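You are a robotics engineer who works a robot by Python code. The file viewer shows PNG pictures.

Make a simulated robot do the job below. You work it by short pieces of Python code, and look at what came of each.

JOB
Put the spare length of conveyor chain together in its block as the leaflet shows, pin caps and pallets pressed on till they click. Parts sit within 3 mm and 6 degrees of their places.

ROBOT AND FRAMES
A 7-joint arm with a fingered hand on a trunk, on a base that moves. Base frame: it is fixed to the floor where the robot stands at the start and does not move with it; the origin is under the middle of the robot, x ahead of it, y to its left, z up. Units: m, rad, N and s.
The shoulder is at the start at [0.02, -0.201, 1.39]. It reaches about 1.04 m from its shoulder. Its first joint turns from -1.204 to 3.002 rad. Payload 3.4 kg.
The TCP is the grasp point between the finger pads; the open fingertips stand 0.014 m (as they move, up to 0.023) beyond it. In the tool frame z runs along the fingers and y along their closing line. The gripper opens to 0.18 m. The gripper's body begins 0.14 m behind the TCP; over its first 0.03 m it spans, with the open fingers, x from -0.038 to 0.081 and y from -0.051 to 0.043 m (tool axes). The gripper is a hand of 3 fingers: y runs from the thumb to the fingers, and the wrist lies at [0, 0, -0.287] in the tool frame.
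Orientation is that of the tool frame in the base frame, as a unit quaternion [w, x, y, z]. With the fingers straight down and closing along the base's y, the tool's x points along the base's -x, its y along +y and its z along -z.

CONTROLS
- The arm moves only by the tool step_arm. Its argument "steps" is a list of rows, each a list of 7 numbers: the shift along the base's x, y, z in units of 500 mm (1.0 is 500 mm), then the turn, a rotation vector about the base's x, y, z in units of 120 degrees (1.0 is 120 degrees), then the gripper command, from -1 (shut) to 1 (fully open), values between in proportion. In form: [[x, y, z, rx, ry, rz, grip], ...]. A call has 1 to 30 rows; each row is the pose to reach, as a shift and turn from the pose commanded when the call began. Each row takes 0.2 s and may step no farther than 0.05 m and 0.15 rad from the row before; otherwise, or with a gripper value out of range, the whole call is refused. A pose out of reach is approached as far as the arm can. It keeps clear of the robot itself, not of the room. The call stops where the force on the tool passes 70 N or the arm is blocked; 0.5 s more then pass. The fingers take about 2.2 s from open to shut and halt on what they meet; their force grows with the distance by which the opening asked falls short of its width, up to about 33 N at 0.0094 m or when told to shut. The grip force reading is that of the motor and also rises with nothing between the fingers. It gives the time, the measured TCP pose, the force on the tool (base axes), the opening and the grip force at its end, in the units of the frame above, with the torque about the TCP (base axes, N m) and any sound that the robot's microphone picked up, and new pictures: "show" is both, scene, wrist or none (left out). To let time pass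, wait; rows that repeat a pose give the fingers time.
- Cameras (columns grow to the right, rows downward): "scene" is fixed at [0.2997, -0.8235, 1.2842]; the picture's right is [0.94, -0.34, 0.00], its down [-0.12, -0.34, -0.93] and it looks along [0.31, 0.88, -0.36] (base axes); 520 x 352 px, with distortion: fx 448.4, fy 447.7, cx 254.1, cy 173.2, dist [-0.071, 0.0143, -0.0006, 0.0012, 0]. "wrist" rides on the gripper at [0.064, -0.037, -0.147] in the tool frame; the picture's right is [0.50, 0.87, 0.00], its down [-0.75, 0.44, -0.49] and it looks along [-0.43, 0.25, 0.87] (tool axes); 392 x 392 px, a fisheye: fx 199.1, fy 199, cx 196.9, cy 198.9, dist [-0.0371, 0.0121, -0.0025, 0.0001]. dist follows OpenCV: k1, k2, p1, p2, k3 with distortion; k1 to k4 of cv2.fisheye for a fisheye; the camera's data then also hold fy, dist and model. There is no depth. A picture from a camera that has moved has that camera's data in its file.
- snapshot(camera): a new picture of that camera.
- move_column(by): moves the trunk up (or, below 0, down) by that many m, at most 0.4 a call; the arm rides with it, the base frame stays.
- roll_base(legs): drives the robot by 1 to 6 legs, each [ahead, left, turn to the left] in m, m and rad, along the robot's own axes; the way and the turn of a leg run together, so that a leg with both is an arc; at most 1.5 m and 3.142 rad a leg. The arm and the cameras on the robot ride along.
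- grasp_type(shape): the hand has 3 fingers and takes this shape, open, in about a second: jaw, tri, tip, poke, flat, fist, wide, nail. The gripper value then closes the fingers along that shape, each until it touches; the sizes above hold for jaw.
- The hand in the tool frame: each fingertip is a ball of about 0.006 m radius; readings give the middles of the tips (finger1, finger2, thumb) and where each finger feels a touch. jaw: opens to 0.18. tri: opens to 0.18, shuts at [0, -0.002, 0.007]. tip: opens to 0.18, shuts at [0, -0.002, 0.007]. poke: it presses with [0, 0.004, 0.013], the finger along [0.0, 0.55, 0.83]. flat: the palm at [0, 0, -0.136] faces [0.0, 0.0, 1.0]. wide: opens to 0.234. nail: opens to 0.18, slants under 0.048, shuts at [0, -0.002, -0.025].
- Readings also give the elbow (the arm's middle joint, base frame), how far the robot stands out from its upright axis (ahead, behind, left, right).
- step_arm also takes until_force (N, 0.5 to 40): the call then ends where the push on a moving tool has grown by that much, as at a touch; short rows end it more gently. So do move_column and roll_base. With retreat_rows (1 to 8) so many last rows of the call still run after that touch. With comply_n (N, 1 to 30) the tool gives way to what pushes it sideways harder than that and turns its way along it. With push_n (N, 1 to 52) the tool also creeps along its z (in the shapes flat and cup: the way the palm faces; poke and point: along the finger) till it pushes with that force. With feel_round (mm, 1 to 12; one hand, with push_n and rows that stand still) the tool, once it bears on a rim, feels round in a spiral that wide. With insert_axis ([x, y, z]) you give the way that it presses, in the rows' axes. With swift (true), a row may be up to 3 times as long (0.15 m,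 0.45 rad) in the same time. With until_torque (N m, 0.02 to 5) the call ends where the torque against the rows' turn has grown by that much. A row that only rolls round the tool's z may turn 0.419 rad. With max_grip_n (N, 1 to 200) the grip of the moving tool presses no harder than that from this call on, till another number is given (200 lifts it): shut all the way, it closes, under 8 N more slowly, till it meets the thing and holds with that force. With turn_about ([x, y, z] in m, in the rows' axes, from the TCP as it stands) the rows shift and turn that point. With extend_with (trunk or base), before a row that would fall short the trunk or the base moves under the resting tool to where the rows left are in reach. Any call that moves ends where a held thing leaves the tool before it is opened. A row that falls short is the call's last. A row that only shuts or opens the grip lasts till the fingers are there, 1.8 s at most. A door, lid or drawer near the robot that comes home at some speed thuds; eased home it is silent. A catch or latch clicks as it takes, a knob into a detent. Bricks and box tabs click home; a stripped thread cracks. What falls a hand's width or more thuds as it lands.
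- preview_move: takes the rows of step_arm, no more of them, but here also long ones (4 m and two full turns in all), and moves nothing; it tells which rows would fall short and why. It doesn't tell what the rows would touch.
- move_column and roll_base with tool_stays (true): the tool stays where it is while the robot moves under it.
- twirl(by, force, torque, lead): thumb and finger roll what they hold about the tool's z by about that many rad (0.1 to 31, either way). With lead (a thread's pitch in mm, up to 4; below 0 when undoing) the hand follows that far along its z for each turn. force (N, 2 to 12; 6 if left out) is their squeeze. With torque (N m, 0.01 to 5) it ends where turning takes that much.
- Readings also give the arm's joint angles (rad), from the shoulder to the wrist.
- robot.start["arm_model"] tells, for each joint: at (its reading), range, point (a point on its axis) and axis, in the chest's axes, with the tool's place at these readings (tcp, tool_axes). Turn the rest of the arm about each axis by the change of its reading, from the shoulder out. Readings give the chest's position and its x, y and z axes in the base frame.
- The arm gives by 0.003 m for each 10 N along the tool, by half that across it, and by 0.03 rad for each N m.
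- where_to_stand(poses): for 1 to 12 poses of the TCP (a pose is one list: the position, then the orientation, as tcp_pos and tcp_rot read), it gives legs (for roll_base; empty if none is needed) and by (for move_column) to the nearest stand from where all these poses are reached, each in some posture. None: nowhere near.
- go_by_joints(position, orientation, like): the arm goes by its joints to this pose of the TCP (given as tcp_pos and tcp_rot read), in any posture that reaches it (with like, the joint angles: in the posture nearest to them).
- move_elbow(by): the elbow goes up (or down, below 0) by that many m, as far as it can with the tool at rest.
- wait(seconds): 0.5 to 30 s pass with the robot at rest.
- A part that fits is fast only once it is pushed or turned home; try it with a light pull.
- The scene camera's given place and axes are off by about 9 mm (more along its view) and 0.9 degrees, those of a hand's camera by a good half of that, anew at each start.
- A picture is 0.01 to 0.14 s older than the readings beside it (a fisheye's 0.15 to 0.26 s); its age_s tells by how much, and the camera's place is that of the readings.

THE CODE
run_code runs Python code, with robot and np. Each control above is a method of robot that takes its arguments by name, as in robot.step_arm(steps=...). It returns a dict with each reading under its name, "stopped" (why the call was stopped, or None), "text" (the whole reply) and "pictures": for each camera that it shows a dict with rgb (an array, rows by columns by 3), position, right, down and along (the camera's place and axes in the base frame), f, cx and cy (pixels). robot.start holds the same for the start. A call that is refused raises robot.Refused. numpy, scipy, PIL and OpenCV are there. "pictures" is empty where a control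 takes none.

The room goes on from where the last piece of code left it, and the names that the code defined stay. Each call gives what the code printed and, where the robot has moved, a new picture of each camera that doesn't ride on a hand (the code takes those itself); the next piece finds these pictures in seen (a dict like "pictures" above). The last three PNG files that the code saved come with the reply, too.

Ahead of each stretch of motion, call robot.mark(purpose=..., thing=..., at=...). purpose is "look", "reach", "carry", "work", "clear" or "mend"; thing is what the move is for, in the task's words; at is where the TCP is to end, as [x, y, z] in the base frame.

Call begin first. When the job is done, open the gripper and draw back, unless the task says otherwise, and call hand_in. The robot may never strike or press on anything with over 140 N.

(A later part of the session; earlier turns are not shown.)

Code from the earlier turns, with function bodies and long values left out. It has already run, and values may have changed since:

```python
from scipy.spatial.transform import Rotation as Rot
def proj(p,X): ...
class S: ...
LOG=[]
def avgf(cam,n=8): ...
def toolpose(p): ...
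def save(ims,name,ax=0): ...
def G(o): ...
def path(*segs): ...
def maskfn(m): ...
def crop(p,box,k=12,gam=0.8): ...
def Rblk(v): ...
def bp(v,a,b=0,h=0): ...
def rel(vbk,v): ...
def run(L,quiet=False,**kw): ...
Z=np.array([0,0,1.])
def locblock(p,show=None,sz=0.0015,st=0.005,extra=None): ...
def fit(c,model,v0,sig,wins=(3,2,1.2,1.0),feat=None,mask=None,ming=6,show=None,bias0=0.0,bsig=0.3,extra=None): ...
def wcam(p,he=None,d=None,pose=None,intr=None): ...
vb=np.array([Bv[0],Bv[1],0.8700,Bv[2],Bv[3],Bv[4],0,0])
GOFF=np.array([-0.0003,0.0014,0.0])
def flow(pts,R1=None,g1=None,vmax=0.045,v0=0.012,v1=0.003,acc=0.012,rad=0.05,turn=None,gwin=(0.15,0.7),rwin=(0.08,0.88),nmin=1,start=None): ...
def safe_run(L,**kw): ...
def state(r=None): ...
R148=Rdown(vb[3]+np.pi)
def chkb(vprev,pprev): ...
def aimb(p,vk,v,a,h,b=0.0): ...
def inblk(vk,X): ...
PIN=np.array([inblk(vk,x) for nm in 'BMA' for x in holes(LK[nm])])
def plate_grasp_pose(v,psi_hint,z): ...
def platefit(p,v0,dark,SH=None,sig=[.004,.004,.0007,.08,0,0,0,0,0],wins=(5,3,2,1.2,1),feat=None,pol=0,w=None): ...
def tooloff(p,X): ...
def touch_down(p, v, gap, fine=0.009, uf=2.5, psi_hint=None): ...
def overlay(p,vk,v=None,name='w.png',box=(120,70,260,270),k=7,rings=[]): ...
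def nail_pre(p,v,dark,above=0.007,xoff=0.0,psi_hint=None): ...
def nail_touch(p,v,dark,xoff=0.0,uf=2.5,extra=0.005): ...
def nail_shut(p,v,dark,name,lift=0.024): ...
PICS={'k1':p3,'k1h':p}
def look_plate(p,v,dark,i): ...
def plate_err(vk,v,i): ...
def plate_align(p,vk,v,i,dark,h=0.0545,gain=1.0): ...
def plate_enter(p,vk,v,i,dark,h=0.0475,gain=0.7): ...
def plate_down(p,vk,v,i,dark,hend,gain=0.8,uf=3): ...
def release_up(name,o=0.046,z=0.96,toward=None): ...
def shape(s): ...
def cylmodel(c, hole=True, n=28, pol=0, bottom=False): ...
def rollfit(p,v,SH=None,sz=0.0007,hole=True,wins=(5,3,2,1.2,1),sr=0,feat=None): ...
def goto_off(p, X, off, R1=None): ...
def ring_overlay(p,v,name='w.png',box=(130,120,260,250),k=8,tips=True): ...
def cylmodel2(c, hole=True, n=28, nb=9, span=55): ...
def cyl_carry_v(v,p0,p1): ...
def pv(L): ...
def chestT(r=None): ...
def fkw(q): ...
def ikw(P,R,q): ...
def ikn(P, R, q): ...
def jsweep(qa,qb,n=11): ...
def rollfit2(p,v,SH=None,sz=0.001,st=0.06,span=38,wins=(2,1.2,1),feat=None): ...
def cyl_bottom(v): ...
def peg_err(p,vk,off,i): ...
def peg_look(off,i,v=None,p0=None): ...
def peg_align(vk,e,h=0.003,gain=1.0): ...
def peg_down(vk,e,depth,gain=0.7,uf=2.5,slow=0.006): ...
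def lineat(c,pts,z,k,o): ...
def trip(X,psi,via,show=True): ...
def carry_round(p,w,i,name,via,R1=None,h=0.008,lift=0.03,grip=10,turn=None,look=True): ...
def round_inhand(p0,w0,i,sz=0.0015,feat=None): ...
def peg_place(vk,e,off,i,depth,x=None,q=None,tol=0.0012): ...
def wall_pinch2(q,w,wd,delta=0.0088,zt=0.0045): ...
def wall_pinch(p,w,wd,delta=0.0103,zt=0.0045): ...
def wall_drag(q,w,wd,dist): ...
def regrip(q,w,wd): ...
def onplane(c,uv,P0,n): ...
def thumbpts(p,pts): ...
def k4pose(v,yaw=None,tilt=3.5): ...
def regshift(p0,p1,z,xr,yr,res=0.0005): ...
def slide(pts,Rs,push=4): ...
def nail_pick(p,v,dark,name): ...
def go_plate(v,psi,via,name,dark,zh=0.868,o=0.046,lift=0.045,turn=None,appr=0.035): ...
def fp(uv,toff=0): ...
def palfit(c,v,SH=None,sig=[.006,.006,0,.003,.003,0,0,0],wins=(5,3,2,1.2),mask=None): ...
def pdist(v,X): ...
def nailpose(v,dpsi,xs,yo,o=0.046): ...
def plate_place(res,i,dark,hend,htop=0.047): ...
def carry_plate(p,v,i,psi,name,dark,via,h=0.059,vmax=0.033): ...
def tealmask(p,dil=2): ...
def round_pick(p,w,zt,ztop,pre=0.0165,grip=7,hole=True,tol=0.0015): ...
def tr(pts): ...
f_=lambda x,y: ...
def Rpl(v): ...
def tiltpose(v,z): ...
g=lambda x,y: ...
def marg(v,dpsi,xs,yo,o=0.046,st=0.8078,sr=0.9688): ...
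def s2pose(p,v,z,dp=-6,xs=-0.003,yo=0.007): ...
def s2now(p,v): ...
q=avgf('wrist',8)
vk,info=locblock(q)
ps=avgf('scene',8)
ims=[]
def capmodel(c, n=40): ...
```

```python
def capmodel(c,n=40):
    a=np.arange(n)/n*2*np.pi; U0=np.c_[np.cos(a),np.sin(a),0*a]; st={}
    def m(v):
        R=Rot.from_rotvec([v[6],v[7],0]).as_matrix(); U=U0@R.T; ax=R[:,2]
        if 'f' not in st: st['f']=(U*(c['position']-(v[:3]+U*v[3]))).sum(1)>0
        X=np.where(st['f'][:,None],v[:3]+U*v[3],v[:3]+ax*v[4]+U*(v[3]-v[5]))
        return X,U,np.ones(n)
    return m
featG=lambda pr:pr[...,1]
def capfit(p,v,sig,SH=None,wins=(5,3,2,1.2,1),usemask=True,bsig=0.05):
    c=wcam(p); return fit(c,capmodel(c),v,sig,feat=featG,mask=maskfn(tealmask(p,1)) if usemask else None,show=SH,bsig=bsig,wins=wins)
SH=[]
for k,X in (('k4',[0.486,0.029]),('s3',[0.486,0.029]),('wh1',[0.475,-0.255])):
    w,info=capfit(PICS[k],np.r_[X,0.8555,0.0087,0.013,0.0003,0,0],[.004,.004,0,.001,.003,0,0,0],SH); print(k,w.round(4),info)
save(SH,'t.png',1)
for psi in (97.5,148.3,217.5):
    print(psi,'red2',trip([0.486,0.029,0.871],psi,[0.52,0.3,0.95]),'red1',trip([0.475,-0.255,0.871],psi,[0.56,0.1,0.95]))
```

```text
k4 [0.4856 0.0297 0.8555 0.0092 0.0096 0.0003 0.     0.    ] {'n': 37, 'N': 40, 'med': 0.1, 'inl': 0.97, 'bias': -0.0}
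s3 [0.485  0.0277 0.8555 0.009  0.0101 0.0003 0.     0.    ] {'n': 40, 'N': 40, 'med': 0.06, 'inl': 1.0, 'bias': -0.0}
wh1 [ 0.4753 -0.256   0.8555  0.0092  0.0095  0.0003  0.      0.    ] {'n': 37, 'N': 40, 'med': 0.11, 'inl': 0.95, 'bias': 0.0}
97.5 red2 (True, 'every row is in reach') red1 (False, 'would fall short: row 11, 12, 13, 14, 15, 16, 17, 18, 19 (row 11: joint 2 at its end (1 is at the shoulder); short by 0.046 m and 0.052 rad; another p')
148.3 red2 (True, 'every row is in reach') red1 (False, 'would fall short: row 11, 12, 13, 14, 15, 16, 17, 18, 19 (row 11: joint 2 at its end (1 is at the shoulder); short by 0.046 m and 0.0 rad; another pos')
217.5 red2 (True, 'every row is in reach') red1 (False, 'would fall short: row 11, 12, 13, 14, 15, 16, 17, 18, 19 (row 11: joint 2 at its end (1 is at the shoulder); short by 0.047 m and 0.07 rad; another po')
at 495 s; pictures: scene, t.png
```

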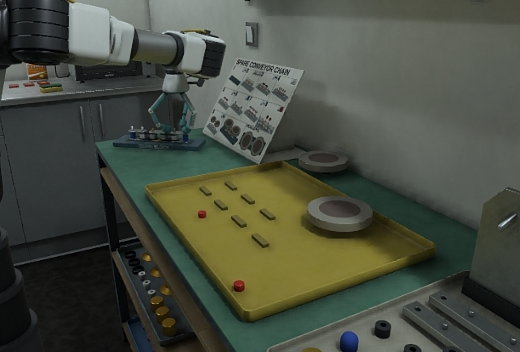

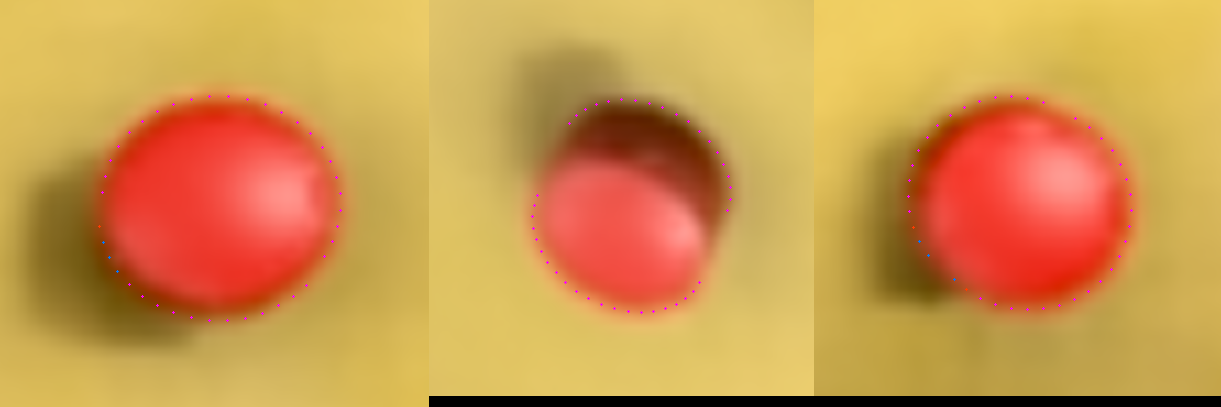

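```python
robot.mark(purpose='clear',thing='steel plate',at=[0.545,0.545,0.955])
r=run(path((S.P+Z*0.010,S.R,None,1),(S.P+Z*0.034,S.R,None,1),(S.P+Z*0.060+[-0.003,-0.02,0],S.R,None,1)),quiet=True)
wr2=np.r_[0.4853,0.0287,0.8555,0.009,0.0102,0.0003,0,0]
robot.mark(purpose='reach',thing='pin cap',at=[0.485,0.029,0.870])
r=shape('jaw')
Pg=np.r_[wr2[:2],0.895]-R148@GOFF
L=flow([np.array([0.535,0.40,0.96]),np.array([0.495,0.08,0.935]),Pg+Z*0.015,Pg],R148,G(0.028),vmax=0.048,v0=0.018,rad=0.08,gwin=(0.0,0.6)); L+=[L[-1]]*2; print(len(L))
r=safe_run(L); state()
p=avgf('wrist',8); SH=[]; w,info=capfit(p,wr2,[.004,.004,0.0005,0,0,0,0,0],SH,wins=(7,4,2,1.2,1)); print(w.round(4),info,tooloff(p,w[:3]).round(4)); save(SH+[crop(p,(130,120,260,250),6)],'w.png',1)
```

```text
19
{'stopped': None, 'tcp_pos': [0.4883, 0.0274, 0.8969], 'ft_force': [-0.4, 0.9, -0.2], 'opening': 0.0278, 'finger_force': 0.1}
   mean force : [0.1, -0.4, -0.22]
   joints allow a turn about the tool's z of : [2.793, -3.142]
t 501.8 elbow [0.4248, -0.2752, 1.3606] q [1.105, 2.246, -1.592, 2.361, -1.655, 1.066, 0.258] tips [[0.0163, 0.01, 0.007], [-0.0166, 0.0102, 0.0066], [-0.0001, -0.0202, 0.0069]]
[0.4853 0.0278 0.8555 0.009  0.0102 0.0003 0.     0.    ] {'n': 40, 'N': 40, 'med': 0.1, 'inl': 0.97, 'bias': -0.01} [-0.0031 -0.0009  0.0433]
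at 502 s; pictures: scene, w.png
```

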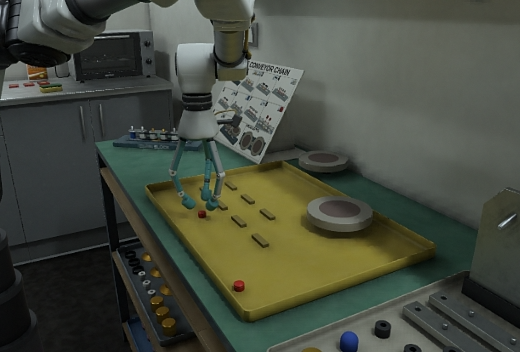

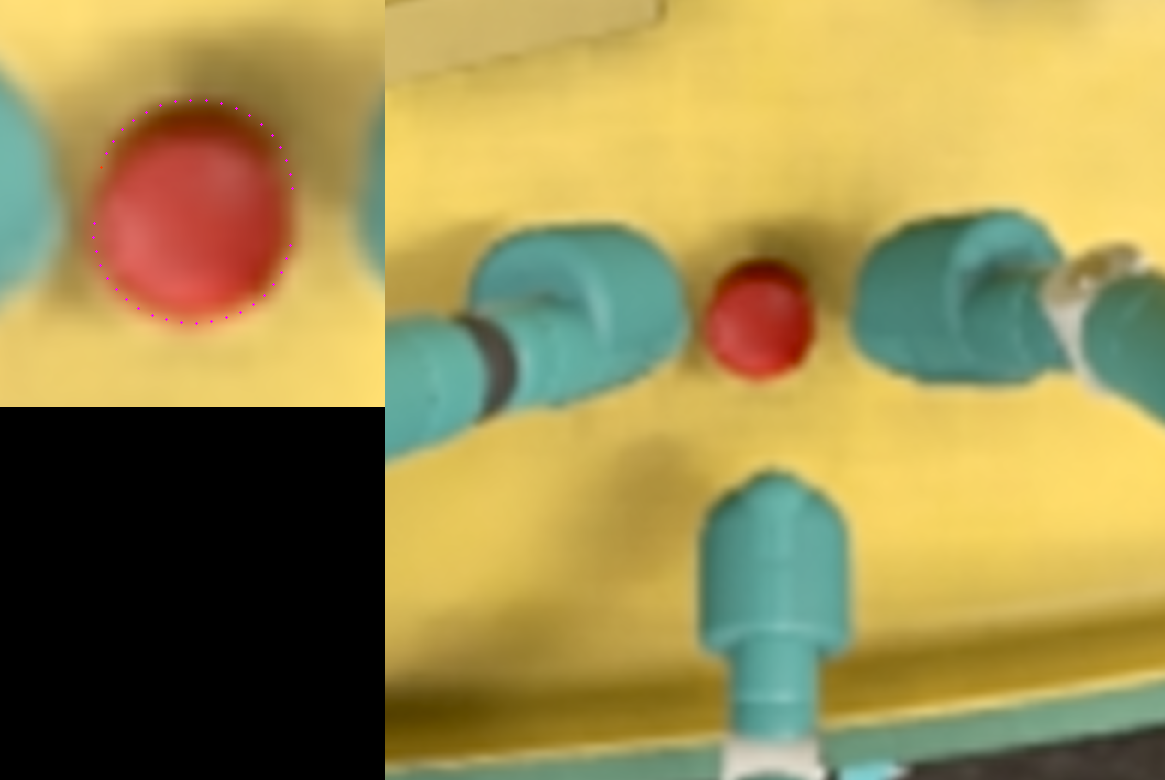

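```python
SIGC=[.004,.004,0.0005,0,0,0,0,0]
def cap_pick(p,w,grip=10,up=0.0013):
    P1=goto_off(p,w[:3],[0,0,0.027])
    run(path((P1+Z*0.004,S.R,None,1),(P1,S.R,None,2)),quiet=True)
    q=avgf('wrist',6); w,info=capfit(q,np.r_[w[:2],0.8555,w[3:]],SIGC); o=tooloff(q,w[:3]); print('above',o.round(4),info)
    if np.linalg.norm(o[:2])>0.004: return q,w,False
    P1=goto_off(q,w[:3],[0,0,0.0135]); d=P1-S.P; dz=d[2]; d[2]=0
    r=run(path((S.P+d*0.7-Z*0.003,S.R,None,1),(S.P+d*0.7+Z*(dz+0.003),S.R,None,2),(S.P+d*0.7+Z*(dz-0.004),S.R,None,4)),until_force=2)
    q=avgf('wrist',6); w,info=capfit(q,np.r_[w[:2],0.8555,w[3:]],SIGC); o=tooloff(q,w[:3]); print('down',o.round(4),info)
    if not r['stopped'] or o[2]>0.0165 or np.linalg.norm(o[:2])>0.004: return q,w,False
    d=goto_off(q,w[:3],[0,0,o[2]])-S.P; d[2]=0
    if np.linalg.norm(d)<0.001: d*=0
    P1=S.P+d*0.8+Z*up
    r=run([(P1,S.R,S.g),(P1,S.R,-1.0)],max_grip_n=grip)
    q2=avgf('wrist',8); SH=[]; w2,info=capfit(q2,w,SIGC,SH); o=tooloff(q2,w2[:3]); print('held',o.round(4),info,r['fingertips']); save(SH+[crop(q2,(130,120,260,250),6)],'w.png',1)
    return q2,w2,bool(r.get('touch')) and all(r['touch']) and np.linalg.norm(o[:2])<0.003
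p2,w2,ok=cap_pick(p,w); print(ok)
```

```text
above [0.0011 0.0011 0.0251] {'n': 35, 'N': 40, 'med': 0.13, 'inl': 0.91, 'bias': -0.05}
{'stopped': "stopped in row 7: the force on the tool changed by as much as was asked; the commanded pose now lies on the row's line, as far along as the tool got", 'tcp_pos': [0.4873, 0.0308, 0.8679], 'ft_force': [0.7, 0.2, 0.2], 'opening': 0.0285, 'finger_force': 0.1}
   touch : [None, [-0.0174, 0.0103, 0.0144], None]
   joints allow a turn about the tool's z of : [2.793, -3.316]
   stopped in row 7 : the force on the tool changed by as much as was asked; the commanded pose now lies on the row's line, as far along as the tool got
down [-0.0002  0.001   0.0142] {'n': 39, 'N': 40, 'med': 0.15, 'inl': 0.9, 'bias': 0.02}
{'stopped': None, 'tcp_pos': [0.4858, 0.0302, 0.8691], 'ft_force': [0.4, -0.5, -0.3], 'opening': 0.016, 'finger_force': 7.2}
   touch : [[0.0082, 0.0054, 0.0063], [-0.0073, 0.0034, 0.0061], [-0.0004, -0.0092, 0.0056]]
   joints allow a turn about the tool's z of : [2.793, -3.316]
held [-0.0007 -0.0003  0.0153] {'n': 29, 'N': 40, 'med': 0.2, 'inl': 0.76, 'bias': -0.0} [[0.0114, 0.0074, 0.0068], [-0.0102, 0.0057, 0.0071], [-0.0003, -0.013, 0.0062]]
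True
at 506 s; pictures: scene, w.png
```

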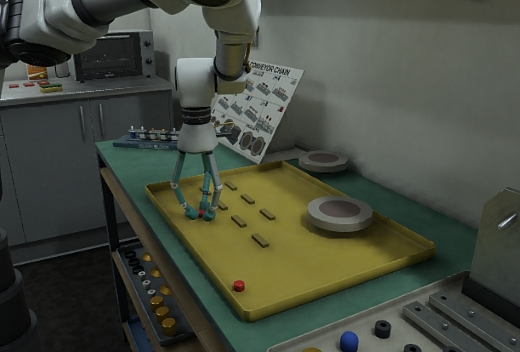

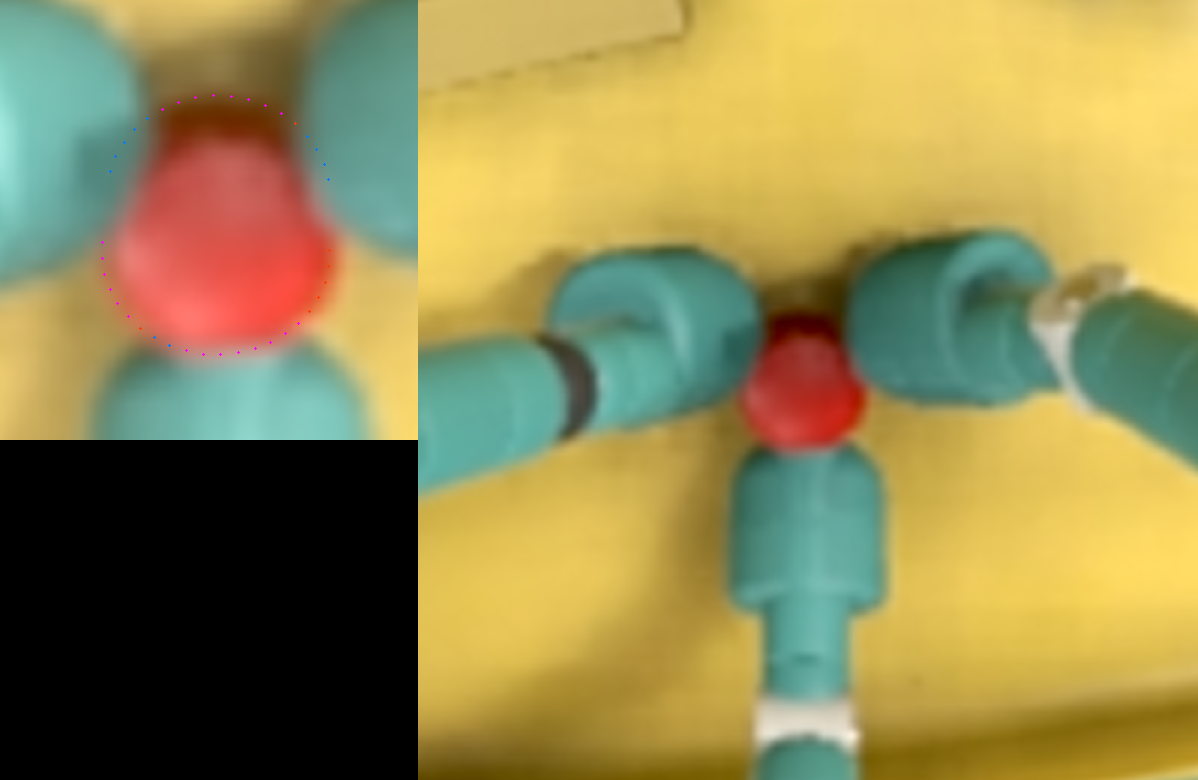

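```python
def cap_v(w,p0,p1):
    P0,R0_=toolpose(p0); P1,R1=toolpose(p1); T=R1@R0_.T; o=w.copy(); o[:3]=P1+T@(w[:3]-P0); a=T@Rot.from_rotvec([w[6],w[7],0]).as_matrix()[:,2]; o[6],o[7]=-a[1],a[0]; return o
def carry_cap(p,w,i,via,R1,turn=None,lift=0.03,run_=True):
    Xt=bp(vb,PIN[i,0],PIN[i,1],PIN[i,2]+0.010); P1=goto_off(p,Xt,tooloff(p,w[:3]),R1)
    L=path((S.P+Z*0.006,S.R,None,1),(S.P+Z*lift,S.R,None,2))
    via=[np.array(v,float) for v in via]; dirn=P1-via[-1]; dirn[2]=0; dirn/=np.linalg.norm(dirn)
    L+=flow(via+[P1-dirn*0.04+Z*0.022,P1],R1,vmax=0.045,v0=0.018,rad=0.1,turn=turn,start=L[-1]); L+=[L[-1]]*2
    if not run_: return L
    robot.mark(purpose='carry',thing='pin cap',at=P1.round(3).tolist())
    return safe_run(L)
def cap_look(w0,p0,i,show=True):
    q=avgf('wrist',8); vk,info=locblock(q); SH=[]; w,inf2=capfit(q,cap_v(w0,p0,q),[.002,.002,0.0004,0,0,0,0,0],SH,wins=(3,2,1.2,1)); o=tooloff(q,w[:3])
    e=inblk(vk,w[:3])-PIN[i]; print('in hand',o.round(4),inf2,'err',(e*1000).round(2))
    if show: overlay(q,vk,None,rings=[(w[:3],w[3])]); save(SH,'f.png',1)
    return q,vk,w,e
r=carry_cap(p2,w2,2,[[0.49,0.10,0.935],[0.48,0.45,0.955]],R148); state()
if r is not None and not r['stopped']: q4,vk,w4,e=cap_look(w2,p2,2)
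```

```text
{'stopped': None, 'tcp_pos': [0.4737, 0.6309, 0.9348], 'ft_force': [-0.7, -0.2, 0.9], 'opening': 0.0155, 'finger_force': 8.7}
   mean force : [0.2, 0.07, -0.23]
   touch : [[0.0079, 0.0021, 0.006], [-0.0072, 0.0033, 0.006], [-0.0004, -0.0094, 0.006]]
   joints allow a turn about the tool's z of : [2.443, -3.491]
t 511.7 elbow [0.5068, 0.2746, 1.2009] q [1.408, 0.527, -1.264, 1.011, -1.827, 1.656, 0.564] tips [[0.0114, 0.0059, 0.0068], [-0.0104, 0.005, 0.0076], [0.0003, -0.0132, 0.0067]]
in hand [-0.0001 -0.0002  0.0153] {'n': 17, 'N': 40, 'med': 0.41, 'inl': 0.65, 'bias': -0.01} err [-0.05  1.12  9.01]
at 512 s; pictures: scene, w.png, f.png
```

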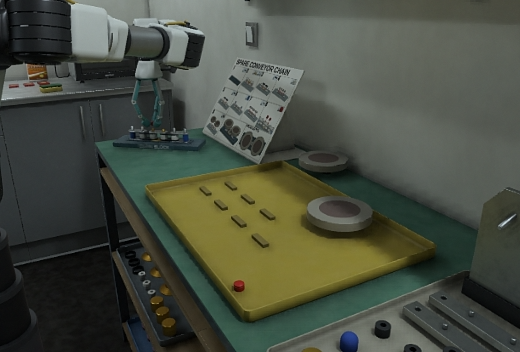

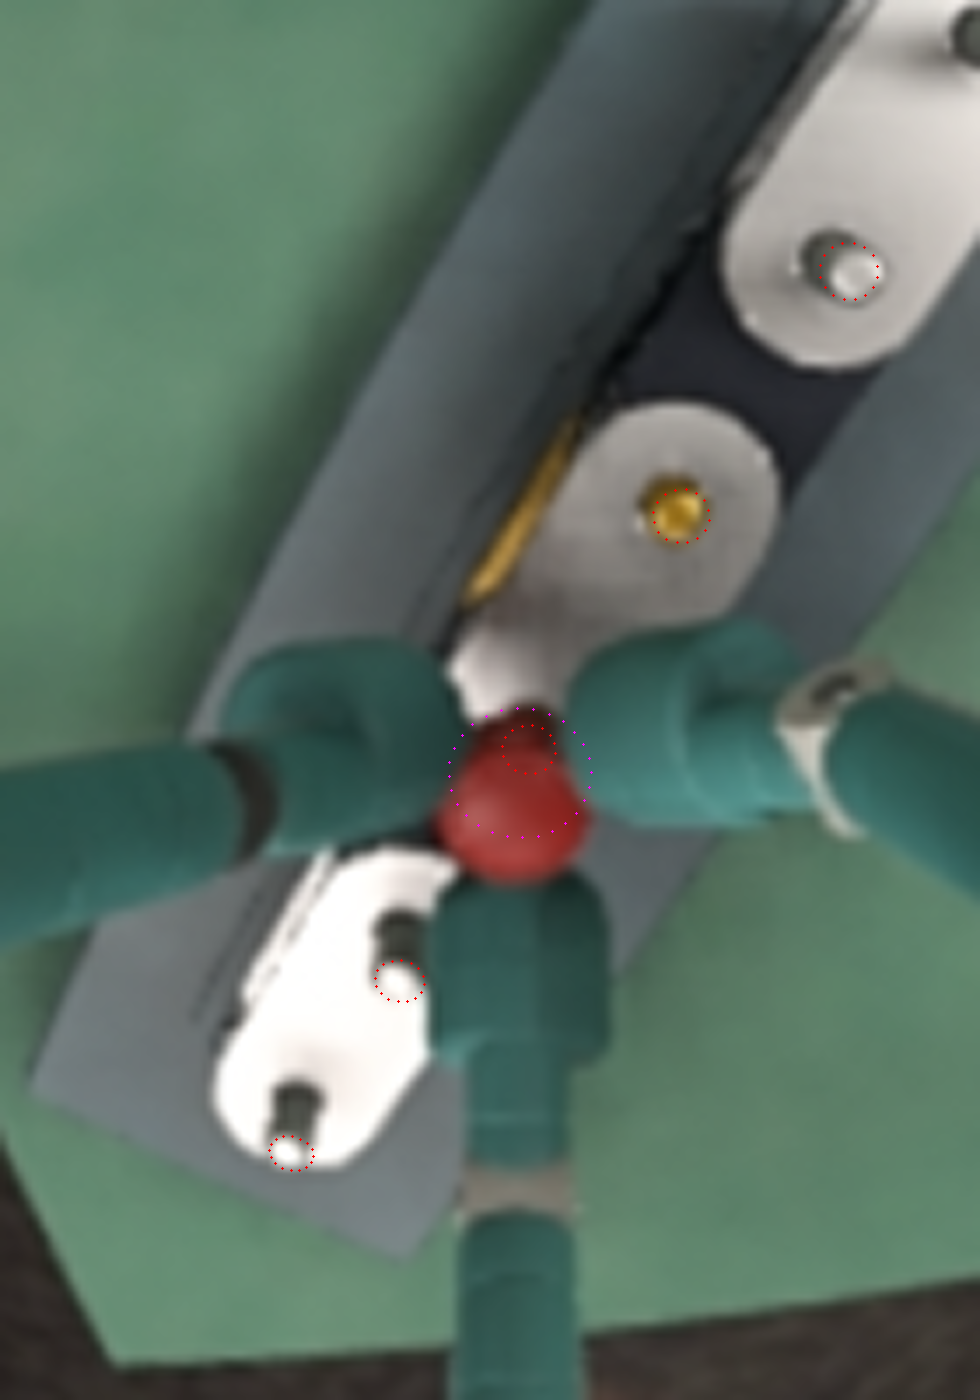

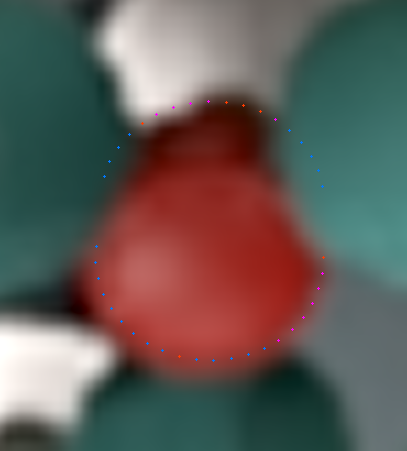

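```python
featR=lambda pr:pr[...,1]-pr[...,0]
def capfit2(p,v,SH=None,sz=0.0003,bsig=0.4,top_only=False):
    c=wcam(p); P,R=toolpose(p)
    def mk(uv,X):
        l=(X-v[:3])@R; az=np.degrees(np.arctan2(l[:,1],l[:,0]))%360; d=np.abs((az-330+180)%360-180)
        return ((d>88)|((d<22)&(not top_only)))
    return fit(c,capmodel(c,60),v,[.002,.002,sz,0,0,0,0,0],feat=lambda pr:(pr[...,1]*0.3+pr[...,2]*0.7)-pr[...,0],mask=mk,show=SH,bsig=bsig,wins=(3,2,1.2,1))
SH=[]
for pp,ww in ((p2,w2),(q4,cap_v(w2,p2,q4))):
    for to in (False,True):
        x,info=capfit2(pp,ww,SH,top_only=to); print(tooloff(pp,x[:3]).round(4),info)
save(SH,'f.png',1)
```

```text
[-0.0006  0.0001  0.0153] {'n': 34, 'N': 60, 'med': 0.18, 'inl': 0.88, 'bias': 0.19}
[-0.0004 -0.      0.0153] {'n': 30, 'N': 60, 'med': 0.14, 'inl': 1.0, 'bias': 0.29}
[-0.0012 -0.0004  0.0153] {'n': 39, 'N': 60, 'med': 0.08, 'inl': 0.97, 'bias': 0.38}
[-0.0012 -0.0004  0.0153] {'n': 31, 'N': 60, 'med': 0.08, 'inl': 1.0, 'bias': 0.44}
at 512 s; pictures: f.png
```

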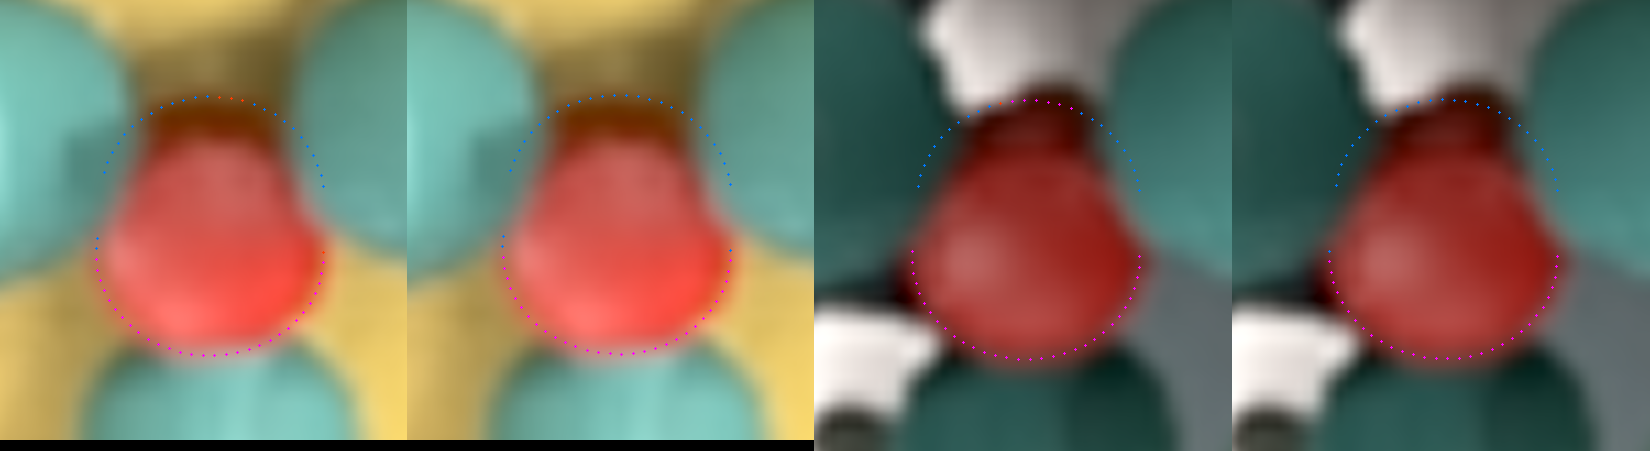

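```python
def cap_look(w0,p0,i,show=True):
    q=avgf('wrist',8); vk,info=locblock(q); SH=[]; w,inf2=capfit2(q,cap_v(w0,p0,q),SH); o=tooloff(q,w[:3])
    e=inblk(vk,w[:3])-PIN[i]; print('in hand',o.round(4),inf2,'err',(e*1000).round(2))
    if show: overlay(q,vk,None,rings=[(w[:3],w[3])]); save(SH,'f.png',1)
    return q,vk,w,e
w4,info=capfit2(q4,cap_v(w2,p2,q4)); e=inblk(vk,w4[:3])-PIN[2]; print(e*1000)
for k in range(3):
    peg_align(vk,e,h=0.0025,gain=1.0 if k==0 else 0.8); q5,vk,w5,e=cap_look(w4,q4,2)
    if np.linalg.norm(e[:2])<0.0007: break
if np.linalg.norm(e[:2])<0.0009:
    r=peg_down(vk,e,0.010,uf=4,slow=0.010); q6,vk,w6,e=cap_look(w5,q5,2)
```

```text
[-1.1417  1.2926  9.0849]
in hand [-0.0015 -0.0004  0.0152] {'n': 37, 'N': 60, 'med': 0.07, 'inl': 0.97, 'bias': 0.3} err [-0.22 -0.58  2.71]
{'stopped': "stopped in row 7: the force on the tool changed by as much as was asked; the commanded pose now lies on the row's line, as far along as the tool got", 'tcp_pos': [0.4742, 0.6274, 0.9202], 'ft_force': [0.4, 0.4, 1.5], 'opening': 0.0175, 'finger_force': 10.0}
   touch : [[0.0086, 0.0037, 0.0059], [-0.0072, 0.0033, 0.0057], [-0.0001, -0.0104, 0.005]]
   joints allow a turn about the tool's z of : [2.443, -3.491]
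   stopped in row 7 : the force on the tool changed by as much as was asked; the commanded pose now lies on the row's line, as far along as the tool got
in hand [-0.0018 -0.0003  0.0152] {'n': 34, 'N': 60, 'med': 0.08, 'inl': 1.0, 'bias': 0.39} err [ 0.   -1.29 -4.7 ]
at 515 s; pictures: scene, w.png, f.png
```

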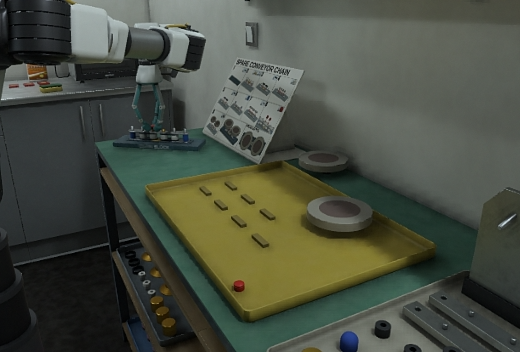

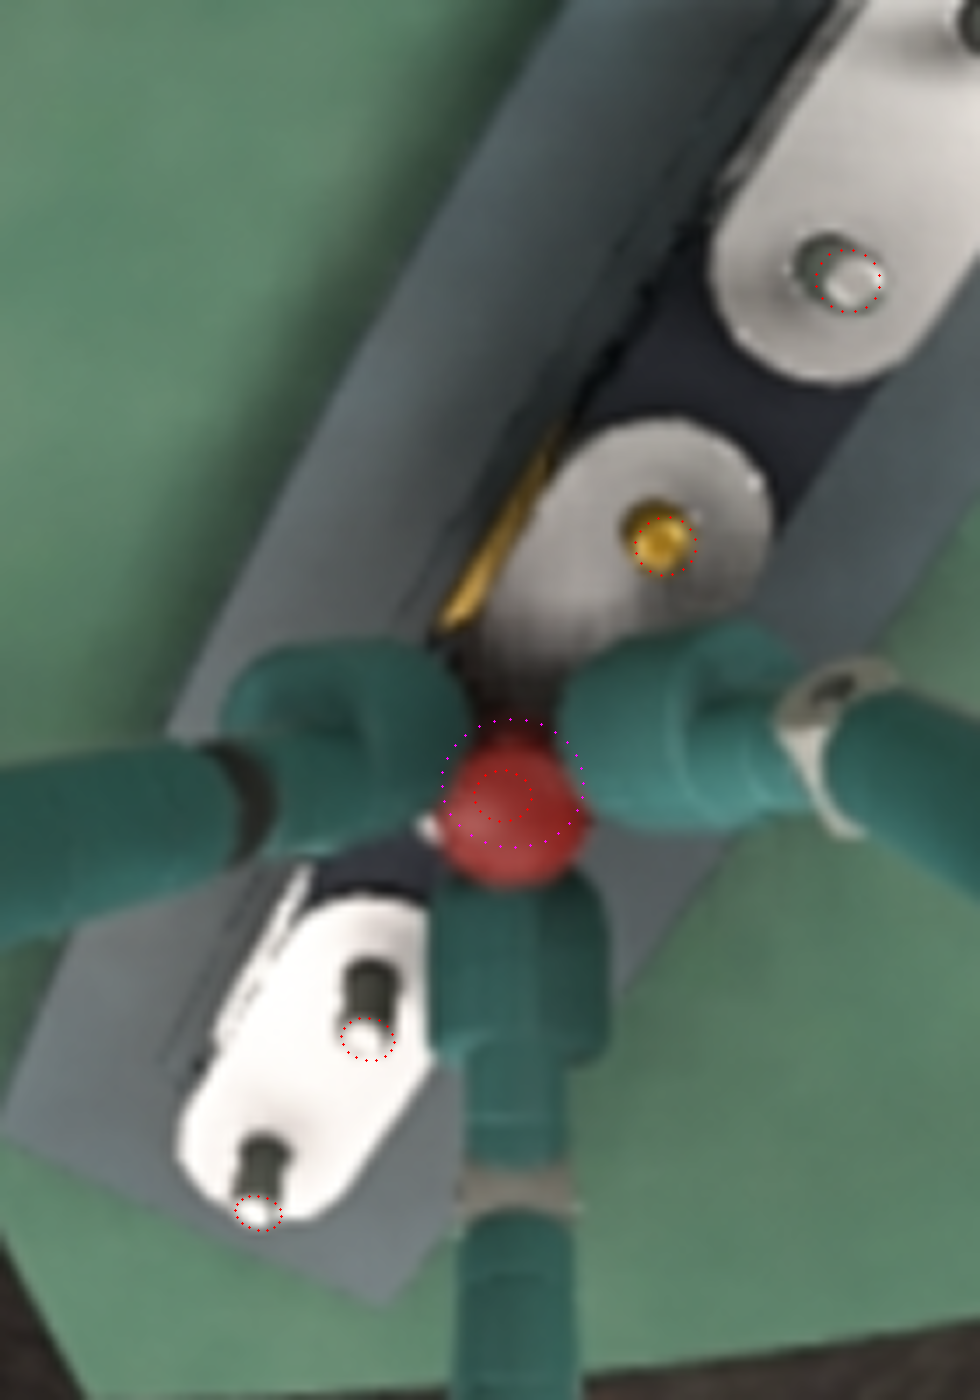

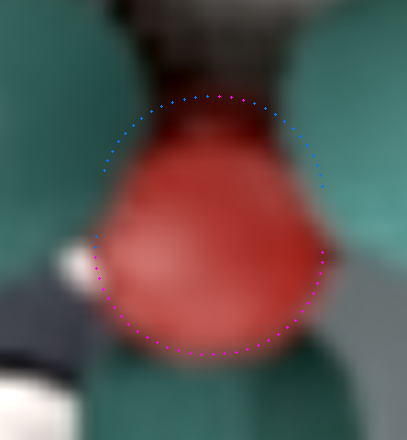

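```python
robot.mark(purpose='work',thing='pin cap',at=(S.P-Z*0.003).round(3).tolist())
d=-Rblk(vk)[:,:2]@e[:2]*0.6; d[2]=0
r=run(path((S.P+d,S.R,None,1),(S.P+d-Z*0.009,S.R,None,6)),until_force=16,max_grip_n=14)
print(r['text'])
q7,vk,w7,e=cap_look(w6,q6,2)
```

```text
{'stopped': None, 'tcp_pos': [0.4758, 0.6278, 0.9178], 'ft_force': [-0.5, -1.6, 11.6], 'opening': 0.0176, 'finger_force': 13.8}
   touch : [[0.0094, 0.003, 0.0063], [-0.0055, 0.0035, 0.006], [0.0001, -0.0095, 0.0055]]
   joints allow a turn about the tool's z of : [2.443, -3.491]
time: 516.4
tcp_pos: [0.4758, 0.6278, 0.9178]
tcp_rot: [-0.002, 0.962, -0.272, -0.002]
ft_force: [-0.5, -1.6, 11.6]
ft_torque: [-0.01, 0.03, -0.03]
opening: 0.0176
finger_force: 13.8
shape: jaw
fingertips: [[0.0109, 0.0054, 0.0057], [-0.0092, 0.0052, 0.005], [-0.0003, -0.0131, 0.0057]]
touch: [[0.0094, 0.003, 0.0063], [-0.0055, 0.0035, 0.006], [0.0001, -0.0095, 0.0055]]
joint angles: [1.384, 0.531, -1.269, 1.007, -1.833, 1.627, 0.559]
elbow: [0.5108, 0.2731, 1.196]
joints allow a turn about the tool's z of: [2.443, -3.491]
trunk travel left (down, up): [-0.366, 0.177]
robot x, y, heading: [0.0201, 0.089, 1.131]
stands out: [0.751, 0.277, 0.26, 0.452]
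chest position: [0.0269, 0.0998, 1.2586]
chest axes: [[0.4204, 0.9068, -0.0302], [-0.9072, 0.4207, 0.0036], [0.016, 0.0258, 0.9995]]
in hand [-0.0018 -0.0002  0.0152] {'n': 32, 'N': 60, 'med': 0.07, 'inl': 1.0, 'bias': 0.14} err [ 0.08 -0.3  -6.49]
at 516 s; pictures: scene, w.png, f.png
```

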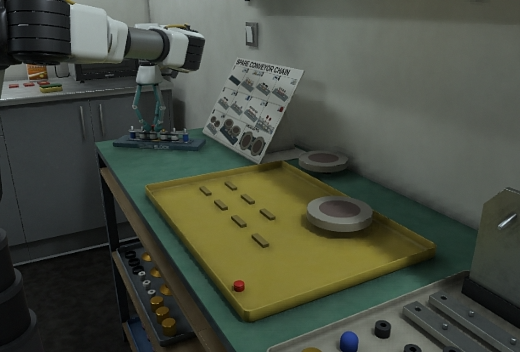

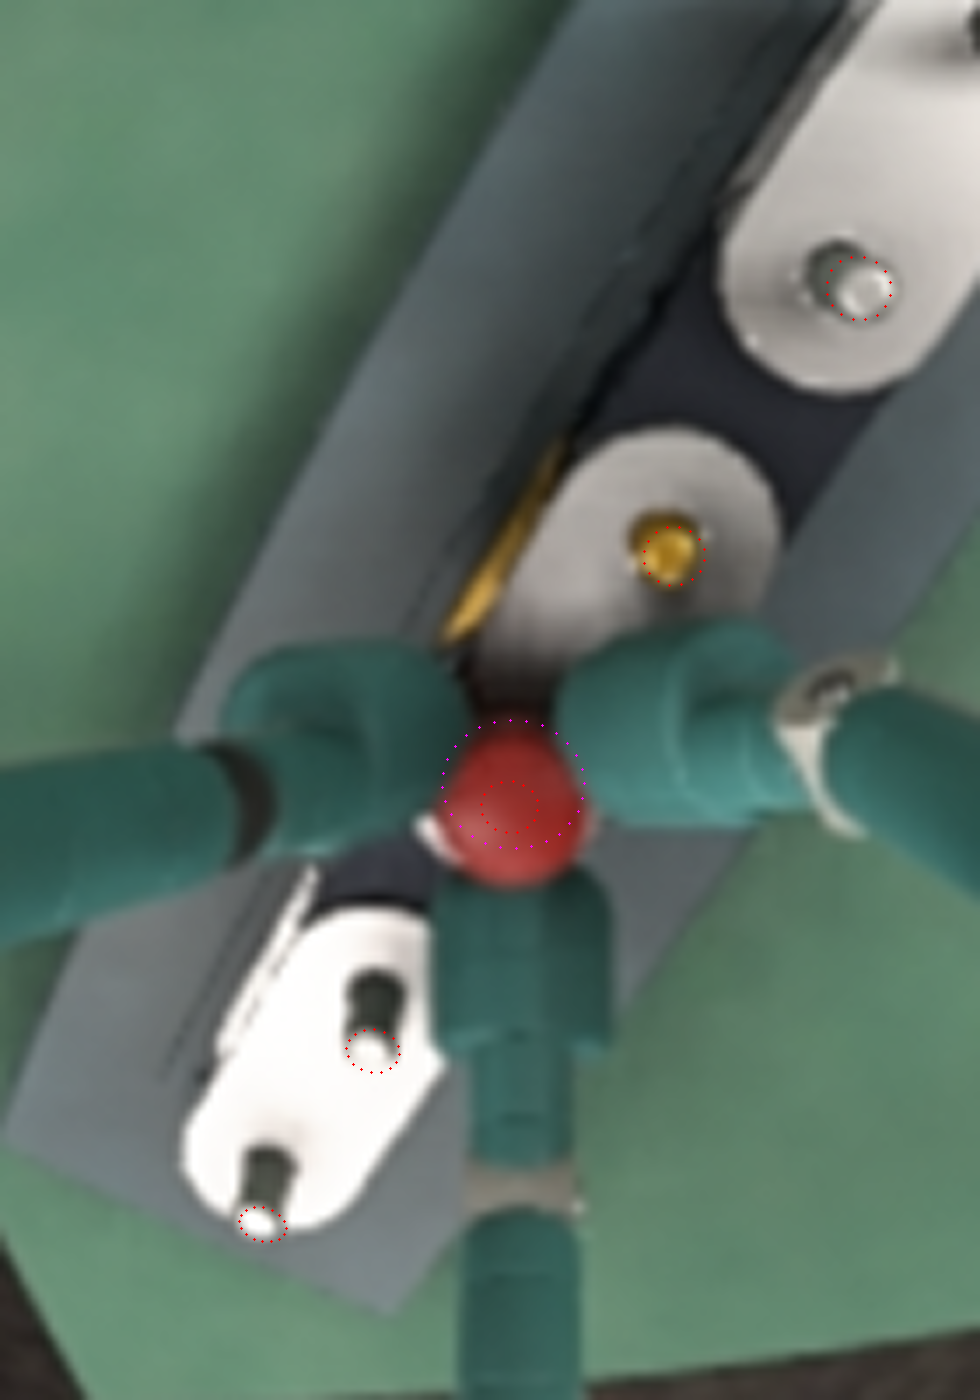

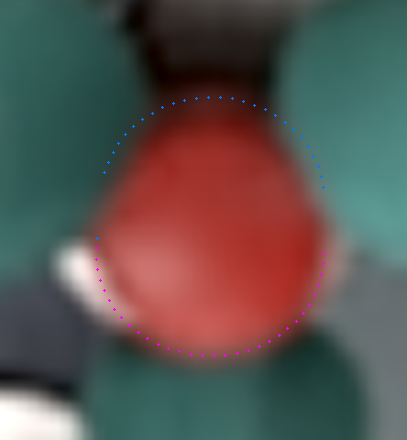

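```python
r=run(path((S.P-Z*0.006,S.R,None,4)),max_grip_n=18)
print(r['text'])
q7,vk,w7,e=cap_look(w7,q7,2,False)
```

```text
{'stopped': None, 'tcp_pos': [0.4742, 0.6288, 0.9117], 'ft_force': [-0.1, -0.6, 11.1], 'opening': 0.0165, 'finger_force': 17.8}
   touch : [[0.0043, 0.0037, 0.0114], [-0.0041, 0.0018, 0.0079], [0.0005, -0.0094, 0.0109]]
   joints allow a turn about the tool's z of : [2.443, -3.491]
time: 517.8
tcp_pos: [0.4742, 0.6288, 0.9117]
tcp_rot: [-0.002, 0.962, -0.272, -0.001]
ft_force: [-0.1, -0.6, 11.1]
ft_torque: [0.08, -0.03, -0.05]
opening: 0.0165
finger_force: 17.8
shape: jaw
fingertips: [[0.0039, 0.0077, 0.0049], [-0.0071, 0.002, 0.0034], [-0.0003, -0.0089, 0.0044]]
touch: [[0.0043, 0.0037, 0.0114], [-0.0041, 0.0018, 0.0079], [0.0005, -0.0094, 0.0109]]
joint angles: [1.377, 0.527, -1.271, 1.004, -1.836, 1.616, 0.557]
elbow: [0.5078, 0.2725, 1.1907]
joints allow a turn about the tool's z of: [2.443, -3.491]
trunk travel left (down, up): [-0.366, 0.177]
robot x, y, heading: [0.02, 0.0889, 1.131]
stands out: [0.751, 0.277, 0.26, 0.451]
chest position: [0.0268, 0.0997, 1.2585]
chest axes: [[0.4203, 0.9069, -0.0302], [-0.9072, 0.4206, 0.0036], [0.016, 0.0259, 0.9995]]
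in hand [-0.0052  0.0018  0.0152] {'n': 41, 'N': 60, 'med': 0.21, 'inl': 0.83, 'bias': 0.56} err [ -3.94  -2.1  -13.5 ]
at 518 s; pictures: scene
```

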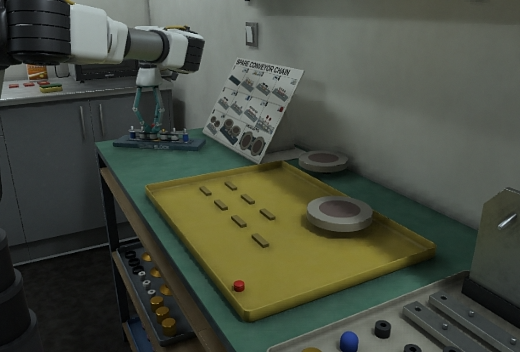

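```python
q=avgf('wrist',8); vk,info=locblock(q); ps=avgf('scene',10)
save([crop(q,(140,130,250,250),9,0.7)],'w.png'); save([crop(ps,(125,110,185,155),20)],'s.png'); print(LOG[-2][-300:])
```

```text
bout the tool's z of: [2.443, -3.491]
trunk travel left (down, up): [-0.366, 0.177]
robot x, y, heading: [0.0201, 0.089, 1.131]
stands out: [0.751, 0.277, 0.26, 0.452]
chest position: [0.0269, 0.0998, 1.2586]
chest axes: [[0.4204, 0.9068, -0.0302], [-0.9072, 0.4207, 0.0036], [0.016, 0.0258, 0.9995]]
at 518 s; pictures: w.png, s.png
```

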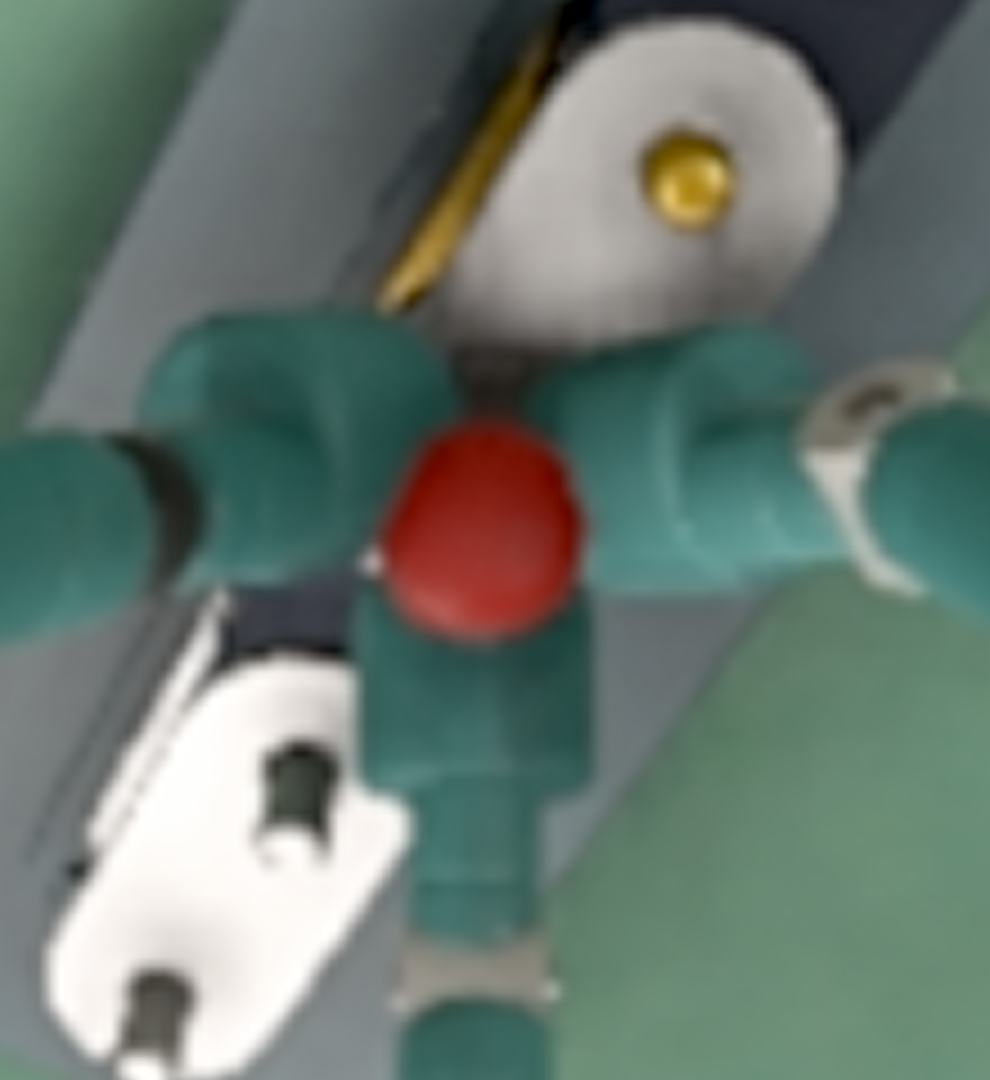

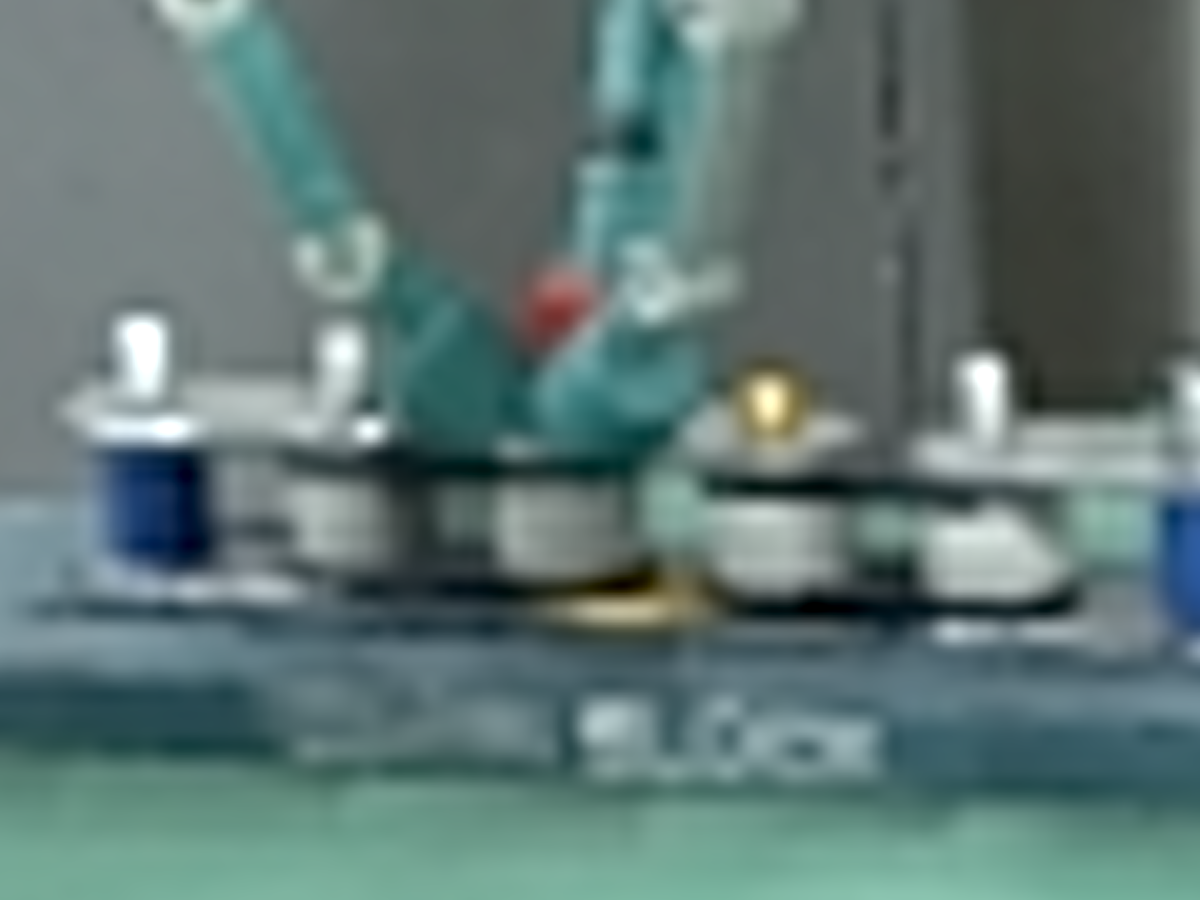

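```python
P,R=toolpose(q); print('grip centre rel. pin',((inblk(vk,P+R@(GOFF+[0,0,0.007]))-PIN[2])*1000).round(2), 'cmd-meas',(S.P-P).round(4))
robot.mark(purpose='mend',thing='pin cap',at=(P+Z*0.002).round(3).tolist())
r=run([(S.P+Z*0.002,S.R,-1.0),(S.P+Z*0.004,S.R,G(0.004)),(S.P+Z*0.0055,S.R,G(0.008)),(S.P+Z*0.0065,S.R,G(0.008)),(S.P+Z*0.0065,S.R,G(0.008))]); print(r['fingertips'])
q=avgf('wrist',8); vk,info=locblock(q); ps=avgf('scene',10)
P,R=toolpose(q); print('grip centre rel. pin',((inblk(vk,P+R@(GOFF+[0,0,0.007]))-PIN[2])*1000).round(2))
save([crop(q,(140,130,250,250),7,0.7),crop(ps,(125,110,185,155),14)],'w.png',1)
```

```text
grip centre rel. pin [ 1.28 -0.32 -5.41] cmd-meas [-0.0022  0.0002 -0.0069]
{'stopped': 'stopped in row 5: the held thing left the tool; the commanded pose is now the measured one', 'tcp_pos': [0.4763, 0.6303, 0.915], 'ft_force': [-0.8, 0.1, 1.6], 'opening': 0.0101, 'finger_force': 0.1}
   touch : [[0.0069, 0.0041, 0.0136], [-0.0059, 0.0057, 0.0111], None]
   joints allow a turn about the tool's z of : [2.443, -3.491]
   stopped in row 5 : the held thing left the tool; the commanded pose is now the measured one
[[0.0083, 0.0065, 0.007], [-0.0098, 0.0045, 0.007], [0.0003, -0.0181, 0.0103]]
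grip centre rel. pin [ 1.79  0.55 -0.58]
at 520 s; pictures: scene, w.png
```

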